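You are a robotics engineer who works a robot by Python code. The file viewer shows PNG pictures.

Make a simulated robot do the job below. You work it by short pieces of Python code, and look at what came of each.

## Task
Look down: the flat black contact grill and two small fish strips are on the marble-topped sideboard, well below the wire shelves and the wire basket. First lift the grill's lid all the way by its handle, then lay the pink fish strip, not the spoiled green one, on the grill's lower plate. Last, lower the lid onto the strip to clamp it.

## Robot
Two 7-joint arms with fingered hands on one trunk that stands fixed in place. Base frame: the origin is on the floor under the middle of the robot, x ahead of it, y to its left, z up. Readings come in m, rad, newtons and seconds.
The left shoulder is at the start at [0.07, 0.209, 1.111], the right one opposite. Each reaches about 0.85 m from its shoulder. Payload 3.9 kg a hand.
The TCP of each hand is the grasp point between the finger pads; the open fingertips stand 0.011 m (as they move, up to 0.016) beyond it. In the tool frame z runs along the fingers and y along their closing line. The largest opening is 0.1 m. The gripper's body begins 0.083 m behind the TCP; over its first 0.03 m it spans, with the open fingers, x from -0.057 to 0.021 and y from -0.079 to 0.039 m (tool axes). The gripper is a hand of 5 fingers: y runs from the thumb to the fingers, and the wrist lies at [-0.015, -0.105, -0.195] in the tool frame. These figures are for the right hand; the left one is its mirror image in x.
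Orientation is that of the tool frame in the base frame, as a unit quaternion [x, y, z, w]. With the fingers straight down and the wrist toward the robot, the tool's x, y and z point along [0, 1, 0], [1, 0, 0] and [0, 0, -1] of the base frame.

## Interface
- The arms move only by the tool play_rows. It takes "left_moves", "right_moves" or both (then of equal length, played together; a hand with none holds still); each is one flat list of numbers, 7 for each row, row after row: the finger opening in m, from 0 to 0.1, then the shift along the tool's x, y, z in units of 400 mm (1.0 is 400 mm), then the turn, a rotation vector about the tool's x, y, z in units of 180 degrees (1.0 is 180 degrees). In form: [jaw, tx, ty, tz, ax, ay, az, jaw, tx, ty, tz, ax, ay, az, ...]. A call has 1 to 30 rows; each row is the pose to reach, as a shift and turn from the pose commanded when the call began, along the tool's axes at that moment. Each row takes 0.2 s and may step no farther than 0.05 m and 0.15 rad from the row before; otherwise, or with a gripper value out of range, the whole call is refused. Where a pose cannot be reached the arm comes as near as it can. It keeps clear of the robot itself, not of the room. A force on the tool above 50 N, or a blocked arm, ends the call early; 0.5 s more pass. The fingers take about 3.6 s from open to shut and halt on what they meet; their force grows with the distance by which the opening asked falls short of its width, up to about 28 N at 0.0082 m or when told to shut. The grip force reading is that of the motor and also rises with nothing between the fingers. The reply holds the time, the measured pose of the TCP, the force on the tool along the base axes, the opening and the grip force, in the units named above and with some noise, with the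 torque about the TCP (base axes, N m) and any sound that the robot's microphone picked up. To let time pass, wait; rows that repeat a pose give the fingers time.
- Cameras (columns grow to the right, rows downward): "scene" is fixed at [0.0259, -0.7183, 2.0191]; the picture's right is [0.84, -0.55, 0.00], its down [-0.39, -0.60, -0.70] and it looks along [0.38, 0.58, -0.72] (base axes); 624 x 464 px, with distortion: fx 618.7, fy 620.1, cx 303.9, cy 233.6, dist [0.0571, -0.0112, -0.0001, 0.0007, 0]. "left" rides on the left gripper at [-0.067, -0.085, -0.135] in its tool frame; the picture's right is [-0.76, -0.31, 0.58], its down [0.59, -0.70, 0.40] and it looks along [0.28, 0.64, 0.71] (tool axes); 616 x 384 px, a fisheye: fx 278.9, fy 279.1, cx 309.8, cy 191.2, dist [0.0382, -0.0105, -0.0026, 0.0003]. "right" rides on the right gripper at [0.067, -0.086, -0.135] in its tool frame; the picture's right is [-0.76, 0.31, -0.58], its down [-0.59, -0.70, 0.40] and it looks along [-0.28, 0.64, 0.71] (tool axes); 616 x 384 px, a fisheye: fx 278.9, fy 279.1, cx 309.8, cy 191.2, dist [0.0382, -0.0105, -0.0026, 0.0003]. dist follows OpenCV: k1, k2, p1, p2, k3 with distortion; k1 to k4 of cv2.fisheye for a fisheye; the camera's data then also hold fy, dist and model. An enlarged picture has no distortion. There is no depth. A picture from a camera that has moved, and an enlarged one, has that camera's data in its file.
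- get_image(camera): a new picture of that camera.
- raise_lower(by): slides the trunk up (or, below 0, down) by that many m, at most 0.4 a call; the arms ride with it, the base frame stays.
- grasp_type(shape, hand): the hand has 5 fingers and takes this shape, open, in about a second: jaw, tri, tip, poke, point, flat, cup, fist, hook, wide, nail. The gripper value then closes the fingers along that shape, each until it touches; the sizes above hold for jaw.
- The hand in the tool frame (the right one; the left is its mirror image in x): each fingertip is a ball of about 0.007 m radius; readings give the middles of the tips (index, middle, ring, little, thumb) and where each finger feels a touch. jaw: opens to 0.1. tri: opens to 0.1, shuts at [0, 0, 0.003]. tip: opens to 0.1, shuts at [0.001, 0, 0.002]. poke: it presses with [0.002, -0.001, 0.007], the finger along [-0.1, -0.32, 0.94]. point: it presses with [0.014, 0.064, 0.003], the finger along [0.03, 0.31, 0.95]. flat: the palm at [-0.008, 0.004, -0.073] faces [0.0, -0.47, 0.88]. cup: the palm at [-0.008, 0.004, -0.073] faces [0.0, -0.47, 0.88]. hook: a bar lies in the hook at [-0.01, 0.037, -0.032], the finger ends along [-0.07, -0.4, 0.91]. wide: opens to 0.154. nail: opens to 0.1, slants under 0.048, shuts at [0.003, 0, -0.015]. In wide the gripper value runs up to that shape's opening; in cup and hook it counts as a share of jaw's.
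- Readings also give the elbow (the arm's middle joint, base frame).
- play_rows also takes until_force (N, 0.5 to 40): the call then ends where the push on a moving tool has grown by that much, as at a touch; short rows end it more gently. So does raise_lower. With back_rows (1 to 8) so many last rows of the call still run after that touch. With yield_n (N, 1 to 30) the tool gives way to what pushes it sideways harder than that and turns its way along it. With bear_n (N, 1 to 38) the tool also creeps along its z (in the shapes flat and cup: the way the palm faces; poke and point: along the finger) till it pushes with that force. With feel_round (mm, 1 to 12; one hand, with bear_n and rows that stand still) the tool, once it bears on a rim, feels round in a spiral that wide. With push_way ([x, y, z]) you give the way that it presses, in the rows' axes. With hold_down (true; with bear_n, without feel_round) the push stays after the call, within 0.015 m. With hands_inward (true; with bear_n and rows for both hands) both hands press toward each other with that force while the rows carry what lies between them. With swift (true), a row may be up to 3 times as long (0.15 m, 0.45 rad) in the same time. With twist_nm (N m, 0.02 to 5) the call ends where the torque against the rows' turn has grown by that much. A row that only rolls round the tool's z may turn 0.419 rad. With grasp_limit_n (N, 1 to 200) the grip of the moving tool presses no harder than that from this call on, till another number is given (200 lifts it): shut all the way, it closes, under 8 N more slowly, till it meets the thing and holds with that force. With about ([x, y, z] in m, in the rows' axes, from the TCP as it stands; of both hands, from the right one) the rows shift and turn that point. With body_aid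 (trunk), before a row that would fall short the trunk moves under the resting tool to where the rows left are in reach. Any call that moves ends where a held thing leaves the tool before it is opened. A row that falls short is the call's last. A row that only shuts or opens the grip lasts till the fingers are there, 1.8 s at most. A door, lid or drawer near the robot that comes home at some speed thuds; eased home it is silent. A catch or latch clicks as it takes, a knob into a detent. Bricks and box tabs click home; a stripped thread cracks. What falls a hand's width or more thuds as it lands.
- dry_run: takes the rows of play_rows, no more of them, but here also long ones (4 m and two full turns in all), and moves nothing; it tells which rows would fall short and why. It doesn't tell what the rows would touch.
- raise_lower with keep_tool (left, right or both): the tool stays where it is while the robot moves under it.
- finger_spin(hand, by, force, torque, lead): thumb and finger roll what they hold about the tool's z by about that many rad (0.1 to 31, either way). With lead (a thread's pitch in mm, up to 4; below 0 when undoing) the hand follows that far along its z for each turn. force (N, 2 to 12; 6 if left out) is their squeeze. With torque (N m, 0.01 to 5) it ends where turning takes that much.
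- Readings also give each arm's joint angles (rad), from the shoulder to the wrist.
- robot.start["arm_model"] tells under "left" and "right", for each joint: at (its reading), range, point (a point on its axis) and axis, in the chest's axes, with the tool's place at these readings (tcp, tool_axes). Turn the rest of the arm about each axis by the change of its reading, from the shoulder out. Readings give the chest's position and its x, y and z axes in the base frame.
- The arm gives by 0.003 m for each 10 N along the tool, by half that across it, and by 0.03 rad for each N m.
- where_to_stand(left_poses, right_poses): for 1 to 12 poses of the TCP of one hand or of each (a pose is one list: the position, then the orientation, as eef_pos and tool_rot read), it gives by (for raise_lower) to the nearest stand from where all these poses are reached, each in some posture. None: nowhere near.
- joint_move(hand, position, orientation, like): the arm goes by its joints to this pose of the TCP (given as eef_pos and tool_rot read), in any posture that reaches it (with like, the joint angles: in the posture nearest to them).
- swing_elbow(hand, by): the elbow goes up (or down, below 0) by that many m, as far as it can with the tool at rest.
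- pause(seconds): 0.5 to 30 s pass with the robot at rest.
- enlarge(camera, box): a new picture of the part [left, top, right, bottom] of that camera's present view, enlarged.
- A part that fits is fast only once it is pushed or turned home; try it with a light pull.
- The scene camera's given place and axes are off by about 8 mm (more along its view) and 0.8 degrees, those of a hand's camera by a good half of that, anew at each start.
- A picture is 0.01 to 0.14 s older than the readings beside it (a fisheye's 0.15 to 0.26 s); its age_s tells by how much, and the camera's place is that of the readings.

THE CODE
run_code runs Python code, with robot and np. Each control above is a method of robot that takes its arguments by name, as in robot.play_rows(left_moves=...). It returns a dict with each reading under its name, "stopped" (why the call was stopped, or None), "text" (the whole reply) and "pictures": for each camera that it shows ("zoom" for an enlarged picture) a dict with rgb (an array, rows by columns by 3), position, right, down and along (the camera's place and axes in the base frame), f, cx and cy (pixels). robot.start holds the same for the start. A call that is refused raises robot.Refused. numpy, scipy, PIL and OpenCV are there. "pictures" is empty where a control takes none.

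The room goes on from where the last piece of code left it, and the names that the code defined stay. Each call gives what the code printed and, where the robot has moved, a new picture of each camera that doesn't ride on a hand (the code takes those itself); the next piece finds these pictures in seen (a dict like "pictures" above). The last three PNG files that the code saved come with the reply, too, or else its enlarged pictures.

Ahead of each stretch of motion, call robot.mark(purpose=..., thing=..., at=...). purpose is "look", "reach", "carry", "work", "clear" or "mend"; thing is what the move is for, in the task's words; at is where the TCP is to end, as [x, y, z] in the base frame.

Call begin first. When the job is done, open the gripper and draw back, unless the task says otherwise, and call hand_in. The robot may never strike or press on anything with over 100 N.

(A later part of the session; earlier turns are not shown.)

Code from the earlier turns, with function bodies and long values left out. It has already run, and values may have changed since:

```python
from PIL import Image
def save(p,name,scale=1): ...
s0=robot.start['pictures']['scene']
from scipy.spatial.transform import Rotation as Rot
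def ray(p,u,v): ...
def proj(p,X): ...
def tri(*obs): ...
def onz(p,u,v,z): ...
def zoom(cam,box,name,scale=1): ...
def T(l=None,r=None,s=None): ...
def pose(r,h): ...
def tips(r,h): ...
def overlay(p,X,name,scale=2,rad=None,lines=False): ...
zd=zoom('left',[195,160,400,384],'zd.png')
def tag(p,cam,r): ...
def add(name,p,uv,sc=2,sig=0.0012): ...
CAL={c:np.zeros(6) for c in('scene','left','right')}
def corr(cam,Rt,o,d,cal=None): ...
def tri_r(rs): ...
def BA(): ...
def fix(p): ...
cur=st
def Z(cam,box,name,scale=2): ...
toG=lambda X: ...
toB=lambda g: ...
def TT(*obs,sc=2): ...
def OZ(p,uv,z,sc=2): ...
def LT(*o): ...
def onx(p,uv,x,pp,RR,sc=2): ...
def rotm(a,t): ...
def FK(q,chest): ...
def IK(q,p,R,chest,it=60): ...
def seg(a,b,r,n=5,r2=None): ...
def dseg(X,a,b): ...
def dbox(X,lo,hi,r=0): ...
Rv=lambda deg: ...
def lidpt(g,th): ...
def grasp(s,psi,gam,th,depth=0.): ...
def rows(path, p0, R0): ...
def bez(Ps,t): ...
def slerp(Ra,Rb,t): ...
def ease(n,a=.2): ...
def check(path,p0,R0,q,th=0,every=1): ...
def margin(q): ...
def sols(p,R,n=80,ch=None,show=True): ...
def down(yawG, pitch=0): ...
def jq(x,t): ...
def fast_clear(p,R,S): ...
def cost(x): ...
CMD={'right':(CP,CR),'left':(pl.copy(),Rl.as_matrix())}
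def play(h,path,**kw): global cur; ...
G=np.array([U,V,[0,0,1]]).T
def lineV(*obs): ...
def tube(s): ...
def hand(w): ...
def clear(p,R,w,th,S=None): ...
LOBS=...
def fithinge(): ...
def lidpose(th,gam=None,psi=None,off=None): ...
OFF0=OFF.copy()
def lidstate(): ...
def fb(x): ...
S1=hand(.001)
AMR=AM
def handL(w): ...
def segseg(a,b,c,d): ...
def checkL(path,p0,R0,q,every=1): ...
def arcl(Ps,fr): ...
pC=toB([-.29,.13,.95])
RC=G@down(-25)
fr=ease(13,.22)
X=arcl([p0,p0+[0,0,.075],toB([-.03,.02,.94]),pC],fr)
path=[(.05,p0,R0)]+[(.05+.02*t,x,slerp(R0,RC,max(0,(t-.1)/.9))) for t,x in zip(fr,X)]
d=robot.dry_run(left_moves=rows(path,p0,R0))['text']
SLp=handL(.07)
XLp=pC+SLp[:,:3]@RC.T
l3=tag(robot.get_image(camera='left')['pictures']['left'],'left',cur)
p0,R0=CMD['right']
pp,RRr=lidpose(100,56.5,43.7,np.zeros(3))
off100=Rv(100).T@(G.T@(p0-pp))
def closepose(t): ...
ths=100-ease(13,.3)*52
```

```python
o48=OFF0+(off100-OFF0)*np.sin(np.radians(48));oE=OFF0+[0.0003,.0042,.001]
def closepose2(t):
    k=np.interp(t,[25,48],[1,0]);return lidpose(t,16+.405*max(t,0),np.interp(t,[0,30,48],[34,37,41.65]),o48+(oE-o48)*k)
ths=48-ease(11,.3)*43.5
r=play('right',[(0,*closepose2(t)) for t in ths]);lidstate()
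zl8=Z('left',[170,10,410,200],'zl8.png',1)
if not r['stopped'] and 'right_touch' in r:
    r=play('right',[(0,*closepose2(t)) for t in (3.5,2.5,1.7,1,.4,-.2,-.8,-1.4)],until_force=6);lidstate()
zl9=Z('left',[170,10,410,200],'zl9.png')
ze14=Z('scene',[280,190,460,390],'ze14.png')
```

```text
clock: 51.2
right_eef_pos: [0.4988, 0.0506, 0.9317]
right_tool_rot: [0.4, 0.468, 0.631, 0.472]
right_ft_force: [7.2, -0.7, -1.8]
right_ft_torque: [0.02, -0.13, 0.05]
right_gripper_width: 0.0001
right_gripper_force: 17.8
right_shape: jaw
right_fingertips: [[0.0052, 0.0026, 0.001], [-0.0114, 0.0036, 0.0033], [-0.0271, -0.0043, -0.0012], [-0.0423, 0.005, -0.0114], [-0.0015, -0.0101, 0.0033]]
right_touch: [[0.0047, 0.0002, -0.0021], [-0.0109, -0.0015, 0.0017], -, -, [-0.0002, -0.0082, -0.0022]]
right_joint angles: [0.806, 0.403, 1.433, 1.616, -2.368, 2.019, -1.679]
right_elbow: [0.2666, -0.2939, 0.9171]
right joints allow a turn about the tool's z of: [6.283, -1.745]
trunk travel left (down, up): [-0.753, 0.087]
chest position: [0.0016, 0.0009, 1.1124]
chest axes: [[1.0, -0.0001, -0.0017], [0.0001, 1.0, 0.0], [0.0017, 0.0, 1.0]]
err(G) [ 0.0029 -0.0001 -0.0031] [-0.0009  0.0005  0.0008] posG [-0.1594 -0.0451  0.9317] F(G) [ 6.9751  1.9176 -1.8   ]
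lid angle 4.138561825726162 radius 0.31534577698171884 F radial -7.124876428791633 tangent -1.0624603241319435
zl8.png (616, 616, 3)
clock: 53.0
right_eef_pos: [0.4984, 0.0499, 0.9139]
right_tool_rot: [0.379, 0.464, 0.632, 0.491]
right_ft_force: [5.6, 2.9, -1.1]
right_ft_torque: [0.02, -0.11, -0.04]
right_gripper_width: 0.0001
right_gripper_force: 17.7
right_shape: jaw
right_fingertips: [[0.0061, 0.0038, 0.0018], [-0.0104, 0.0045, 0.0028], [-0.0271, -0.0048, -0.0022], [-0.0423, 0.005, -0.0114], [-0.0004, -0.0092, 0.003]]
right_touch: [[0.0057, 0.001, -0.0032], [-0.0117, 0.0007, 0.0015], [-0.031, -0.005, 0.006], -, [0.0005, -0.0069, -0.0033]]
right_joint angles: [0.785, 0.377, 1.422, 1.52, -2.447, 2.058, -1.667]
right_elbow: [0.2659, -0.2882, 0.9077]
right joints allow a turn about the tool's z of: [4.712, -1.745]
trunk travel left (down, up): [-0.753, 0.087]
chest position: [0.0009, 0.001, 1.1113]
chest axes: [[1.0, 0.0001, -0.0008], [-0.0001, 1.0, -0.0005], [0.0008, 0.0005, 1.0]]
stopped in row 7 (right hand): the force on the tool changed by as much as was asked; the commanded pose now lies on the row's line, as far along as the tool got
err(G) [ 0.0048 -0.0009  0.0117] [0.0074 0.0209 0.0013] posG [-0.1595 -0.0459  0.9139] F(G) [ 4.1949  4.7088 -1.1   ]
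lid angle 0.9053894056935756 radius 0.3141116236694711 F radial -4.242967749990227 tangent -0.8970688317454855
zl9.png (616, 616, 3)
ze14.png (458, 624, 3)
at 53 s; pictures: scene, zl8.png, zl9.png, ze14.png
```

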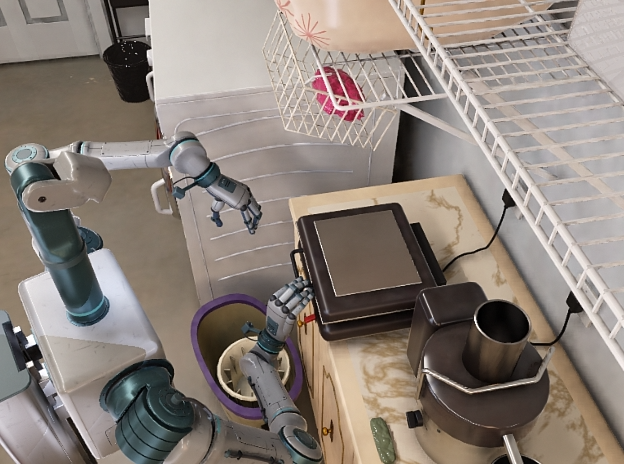

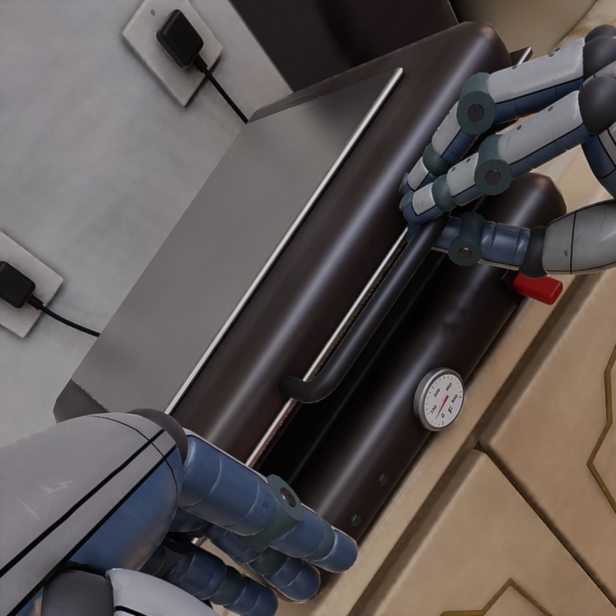

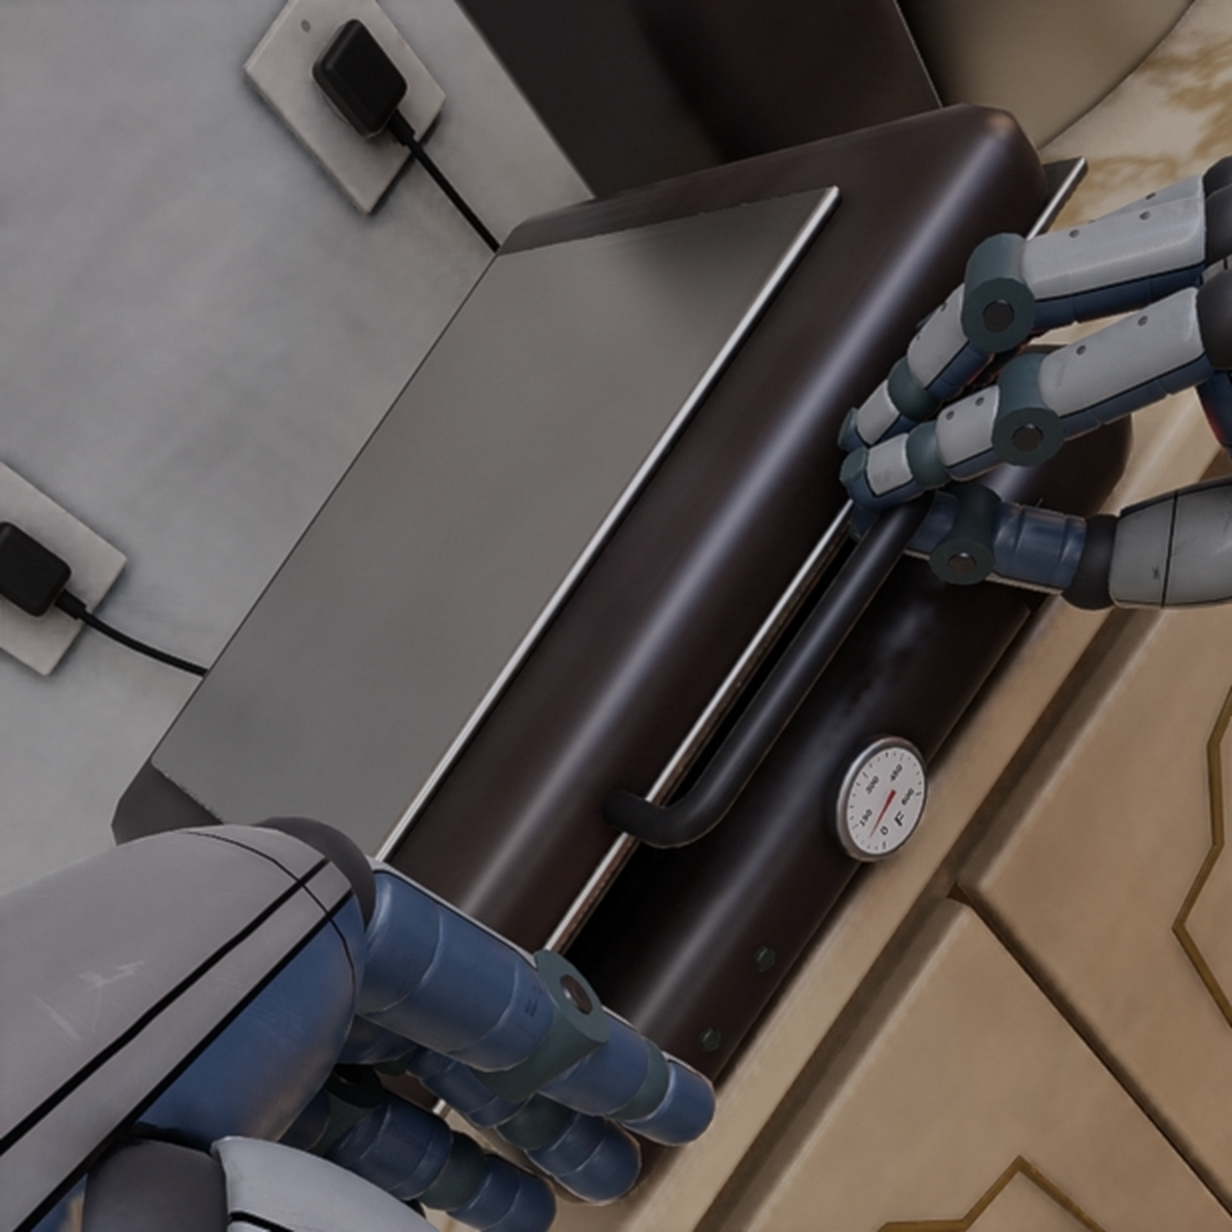

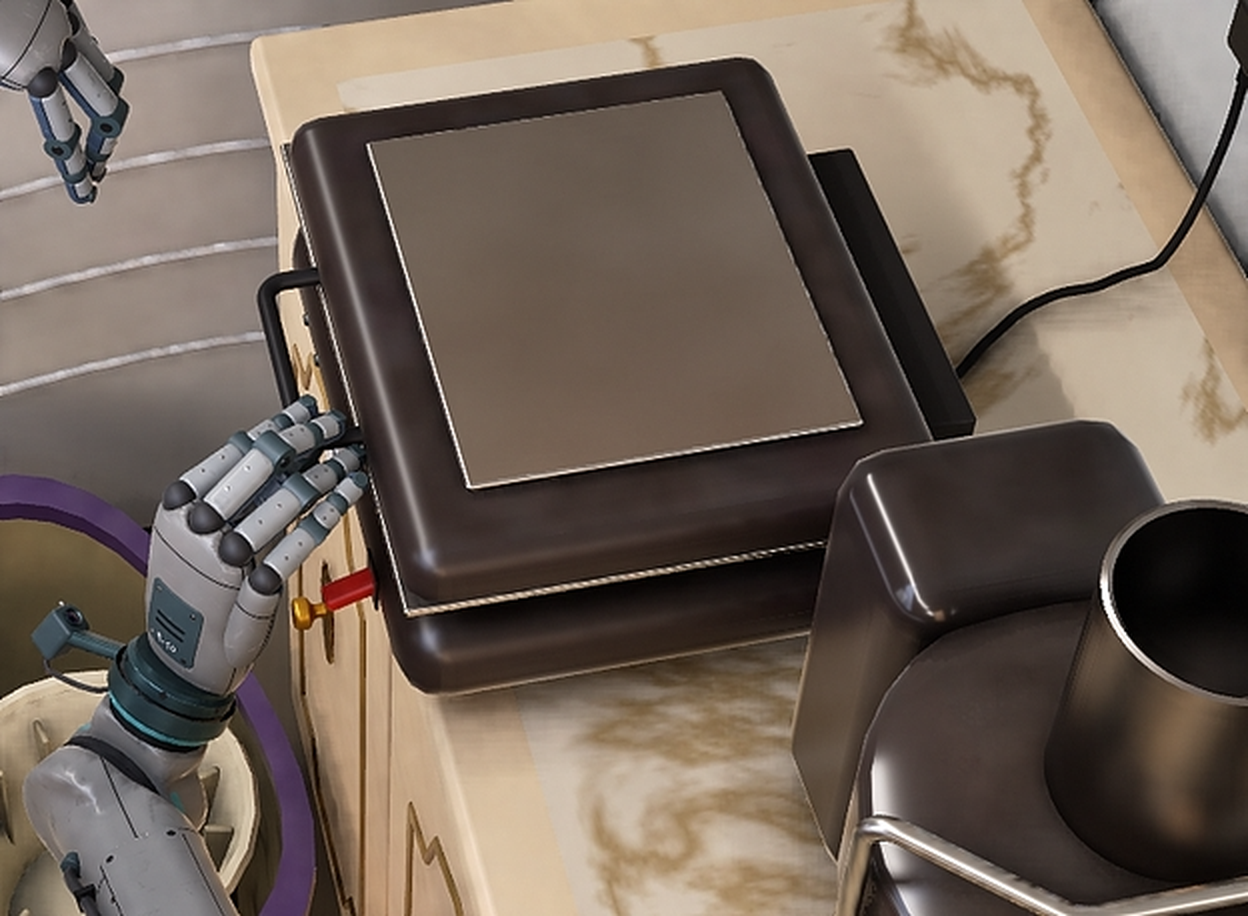

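```python
p0,R0=CMD['right'];g0=toG(p0)
RE=G@Rv(18)@G.T@R0
camz=(RE@(np.array([.067,-.086,-.135])+CAL['right'][:3]))[2]
pE=toB([-.265,-.095,.876-camz]);print(pE)
fr=ease(8,.3)
X=arcl([p0,toB(g0+[-.06,-.022,-.008]),toB(g0+[-.085,-.035,.0]),pE],fr)
path=[(.034,p0,R0)]+[(.034+.026*t,x,slerp(R0,RE,t)) for t,x in zip(fr,X)]
check(path,p0,R0,np.array(cur['right_joint angles']))
d=robot.dry_run(right_moves=rows(path,p0,R0))['text'];assert 'every row' in d,d
robot.mark(purpose='clear',thing="the grill lid's handle",at=[float(x) for x in pE])
r=play('right',path)
r9=tag(robot.get_image(camera='right')['pictures']['right'],'right',cur);save(r9,'r9.png',2)
u,v=proj(fix(r9),toB([.008,0,.876]))[0];print(u,v,fix(r9)['position'])
zz=Z('right',[int(u-50),int(min(v-35,310)),int(u+50),int(min(v+35,384))],'zz.png')
im=np.asarray(zz['rgb']).astype(float);Image.fromarray((255*(im/255)**.55).astype('uint8')).resize((1232,1232),Image.LANCZOS).save('zz.png')
ze15=Z('scene',[270,180,560,464],'ze15.png')
```

```text
[0.3824 0.0417 0.9505]
0 [0.498 0.05  0.914] st 0.000 0.000 [ 0.79  0.38  1.42  1.52 -2.45  2.06 -1.66] e0.000 sw0.50 elb [ 0.26 -0.29  0.91] [('lid', 0.0081), ('dial', 0.0246)]
1 [0.492 0.05  0.913] st 0.007 0.016 [ 0.77  0.39  1.42  1.54 -2.45  2.06 -1.68] e0.000 sw0.49 elb [ 0.26 -0.29  0.91] [('lid', 0.0147), ('switch', 0.0274)]
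2 [0.476 0.05  0.912] st 0.016 0.038 [ 0.75  0.41  1.42  1.61 -2.45  2.06 -1.71] e0.000 sw0.48 elb [ 0.26 -0.29  0.91] [('lid', 0.0289), ('switch', 0.0306)]
3 [0.455 0.05  0.911] st 0.022 0.052 [ 0.7   0.43  1.42  1.69 -2.45  2.06 -1.76] e0.000 sw0.46 elb [ 0.25 -0.3   0.9 ] [('switch', 0.041), ('lid', 0.0471)]
4 [0.433 0.049 0.913] st 0.022 0.052 [ 0.67  0.45  1.42  1.78 -2.45  2.06 -1.82] e0.000 sw0.44 elb [ 0.24 -0.31  0.89] [('switch', 0.0572), ('lid', 0.0659)]
5 [0.413 0.047 0.921] st 0.021 0.052 [ 0.63  0.47  1.42  1.88 -2.44  2.06 -1.87] e0.000 sw0.42 elb [ 0.23 -0.31  0.89] [('switch', 0.0747), ('lid', 0.0844)]
6 [0.396 0.045 0.933] st 0.021 0.052 [ 0.6   0.5   1.42  1.98 -2.42  2.05 -1.92] e0.000 sw0.39 elb [ 0.22 -0.32  0.89] [('switch', 0.0941), ('lid', 0.1019)]
7 [0.386 0.043 0.945] st 0.016 0.038 [ 0.59  0.51  1.42  2.06 -2.4   2.04 -1.97] e0.000 sw0.38 elb [ 0.21 -0.32  0.89] [('switch', 0.108), ('lid', 0.1137)]
8 [0.382 0.042 0.95 ] st 0.007 0.016 [ 0.58  0.52  1.43  2.09 -2.39  2.03 -1.98] e0.000 sw0.37 elb [ 0.21 -0.32  0.89] [('switch', 0.1139), ('lid', 0.1186)]
clock: 56.4
right_eef_pos: [0.3775, 0.0412, 0.9497]
right_tool_rot: [0.491, 0.499, 0.594, 0.397]
right_ft_force: [-0.4, -0.2, 0.2]
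right_ft_torque: [0.02, 0.02, 0.01]
right_gripper_width: 0.0595
right_gripper_force: 0.1
right_shape: jaw
right_fingertips: [[0.0062, 0.0363, 0.0041], [-0.0106, 0.0362, 0.0038], [-0.027, 0.037, 0.0], [-0.0429, 0.0379, -0.0135], [0.0006, -0.0384, 0.0026]]
right_joint angles: [0.586, 0.52, 1.417, 2.094, -2.393, 2.032, -1.993]
right_elbow: [0.2124, -0.325, 0.8883]
right joints allow a turn about the tool's z of: [1.047, -1.396]
trunk travel left (down, up): [-0.753, 0.087]
chest position: [-0.0003, -0.0, 1.1106]
chest axes: [[1.0, 0.0, 0.0001], [0.0, 1.0, -0.0001], [-0.0001, 0.0001, 1.0]]
err(G) [-0.0044 -0.0022 -0.0008] [-0.0085 -0.0039  0.0055] posG [-0.2694 -0.0972  0.9497] F(G) [-0.3022 -0.3297  0.2   ]
225.2026464029395 356.6575655017367 [0.2273 0.0957 0.8758]
zz.png (616, 616, 3)
ze15.png (458, 624, 3)
at 56 s; pictures: scene, r9.png, zz.png, ze15.png
```

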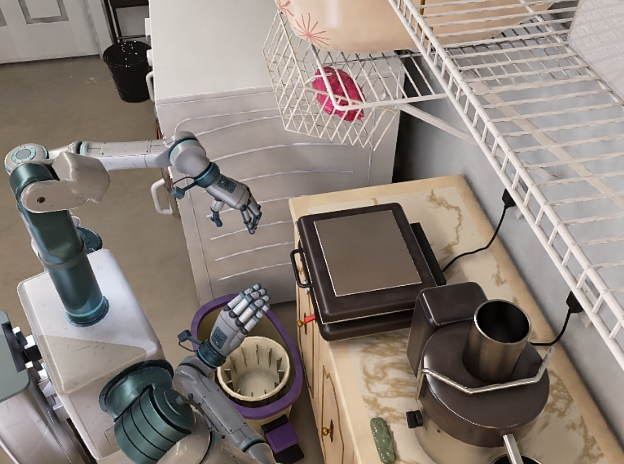

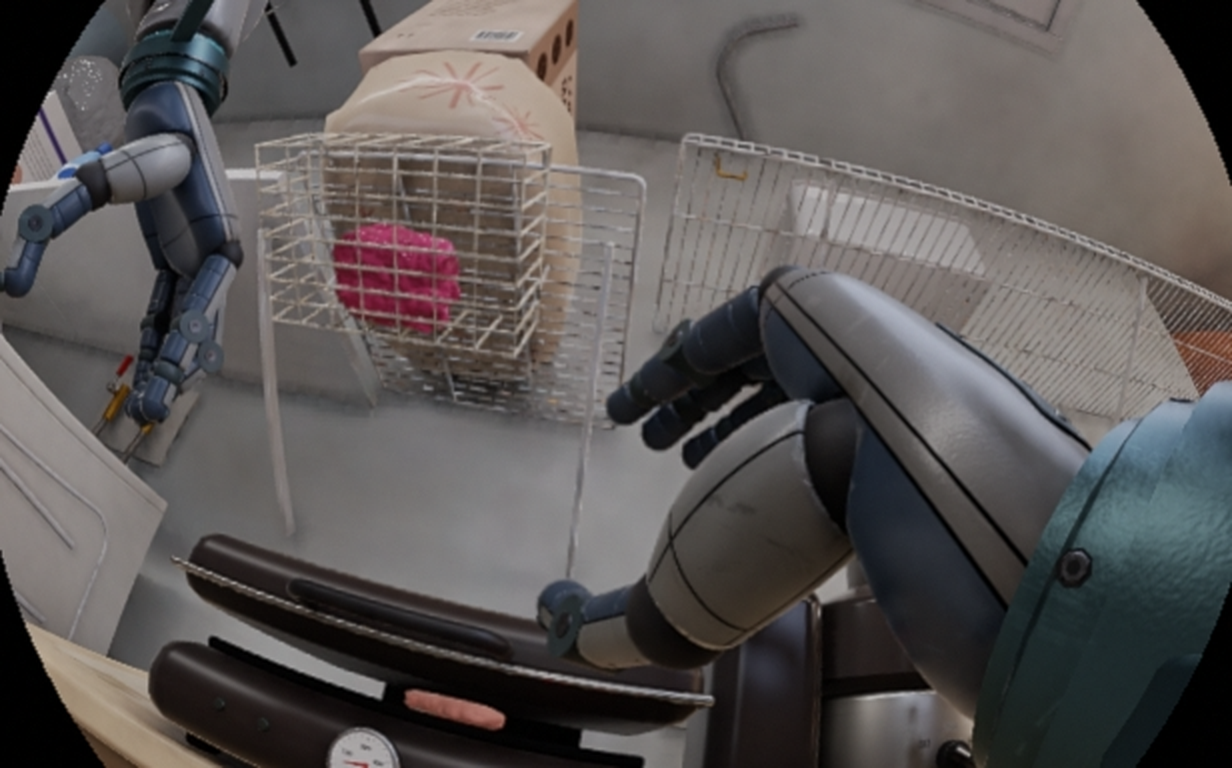

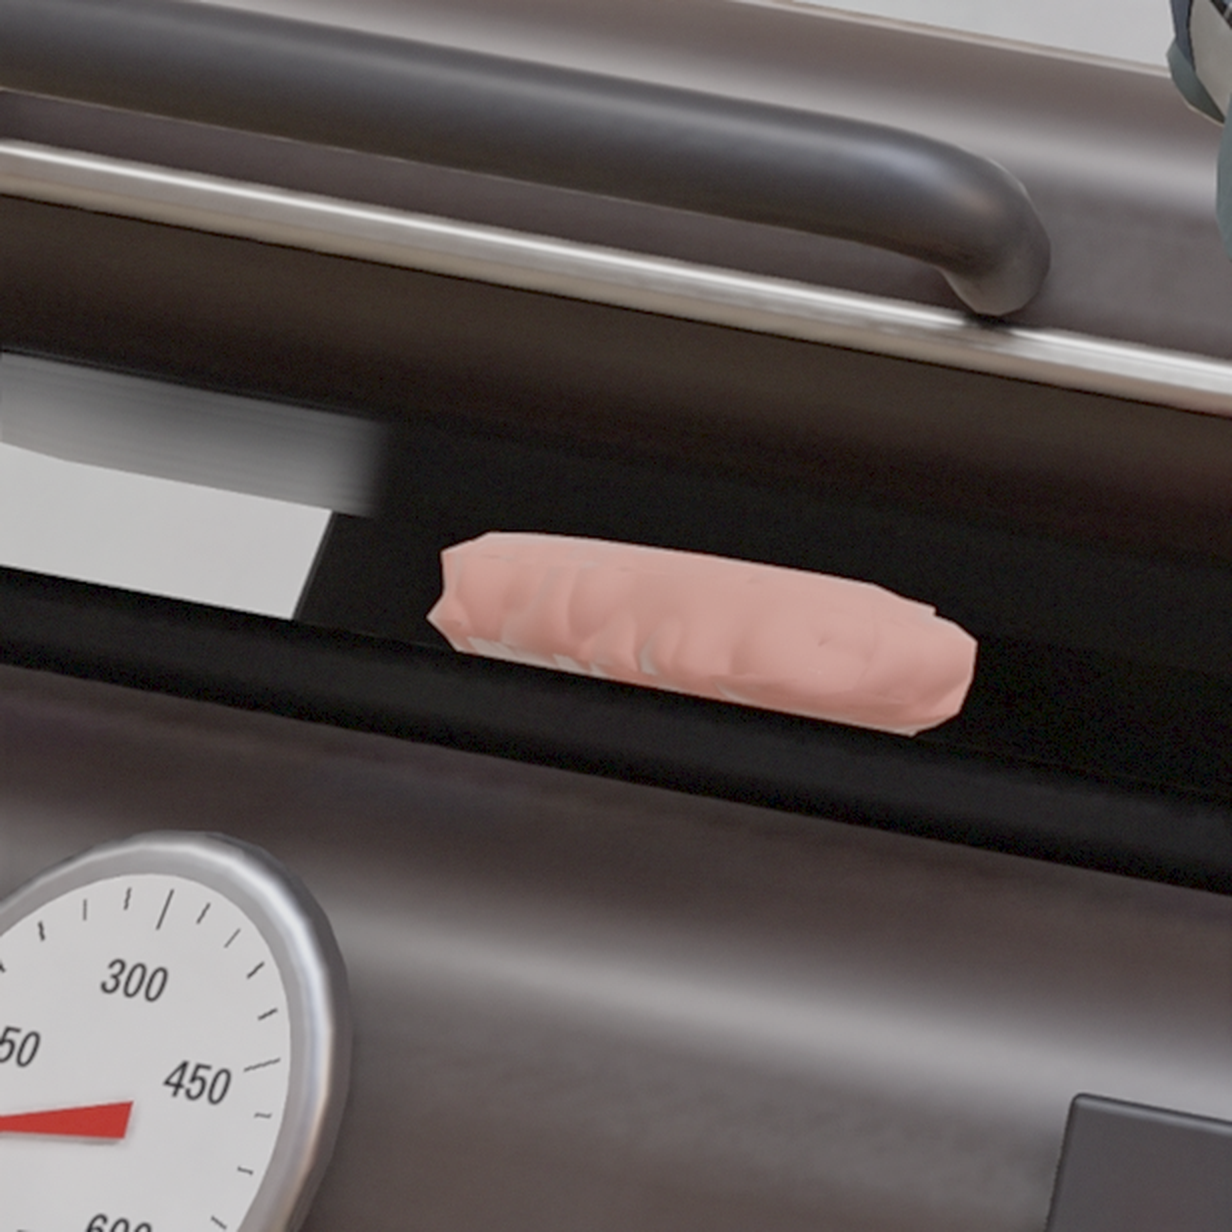

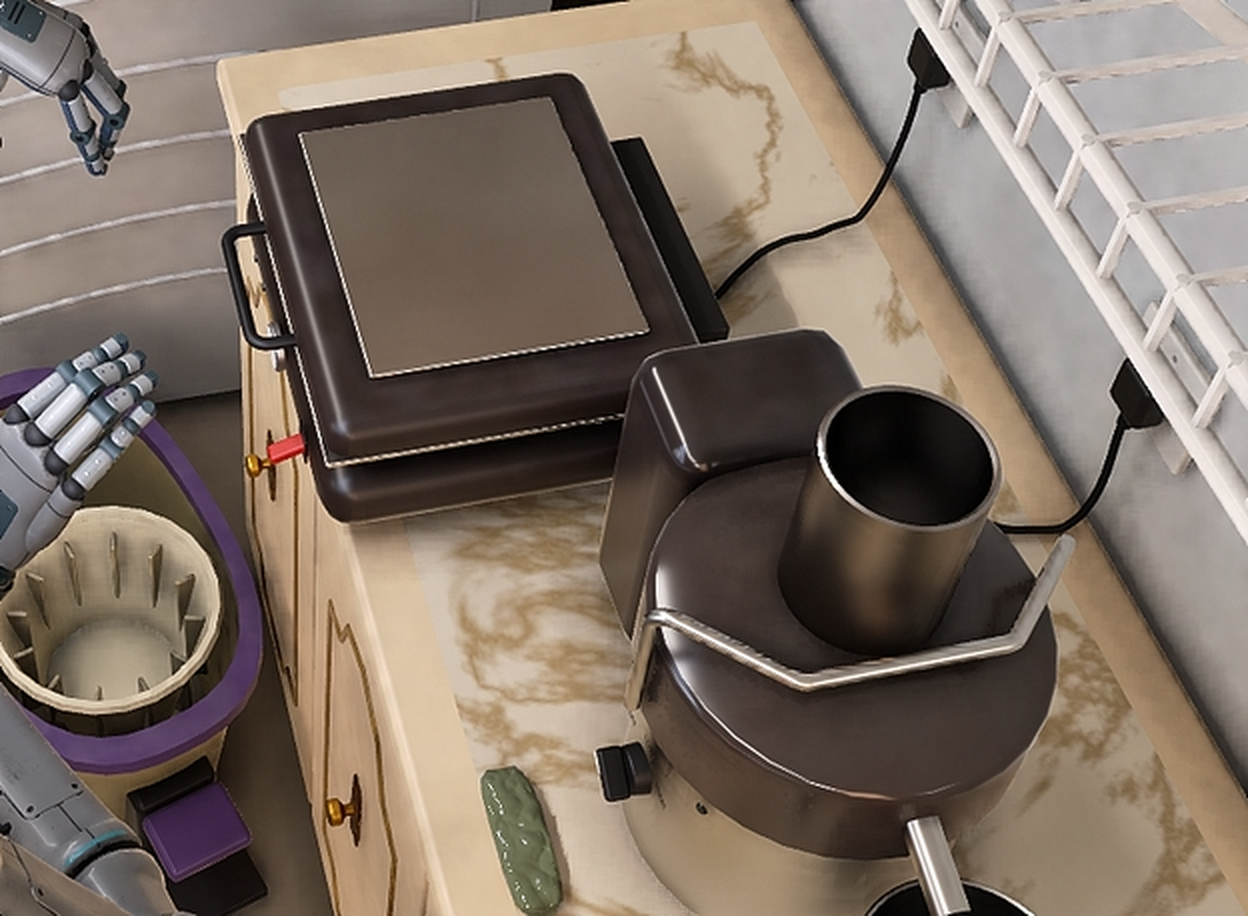

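```python
def onu(p,uv,u):
    o,d=ray(fix(p),(uv[0]+.5)/2-.5,(uv[1]+.5)/2-.5);o=toG(o);d=G.T@d;return o+d*(u-o[0])/d[0]
print('lid underside front',onu(zz,(200,388),-.117),'back',onu(zz,(200,483),.117))
print('plate top front',onu(zz,(200,602),-.107),'or back',onu(zz,(200,602),.13))
print('strip top',onu(zz,(700,552),0.0),'bottom',onu(zz,(680,692),-.015),onu(zz,(680,692),-.107))
LOBS.append([(ze15,'rim FR',(329,465)),(ze15,'rim FL',(240,135)),(ze15,'plate FR',(372,377)),(ze15,'plate FL',(299,133)),(ze15,'plate BR',(649,331))]);fithinge();
```

```text
lid underside front [-0.117   0.0288  0.8907] back [0.117  0.1186 0.8877]
plate top front [-0.107   0.0241  0.8729] or back [0.13   0.1154 0.8707]
strip top [ 0.     -0.0001  0.8878] bottom [-0.015  -0.0064  0.872 ] [-0.107  -0.0272  0.8728]
[ 0.1525  0.8985 23.6687 71.9065 92.7666 99.9605  0.1802] 1.1495979638113107
at 56 s; pictures: none, as the robot has not moved
```

Request:
hand_in()

```text
Handed in.
```

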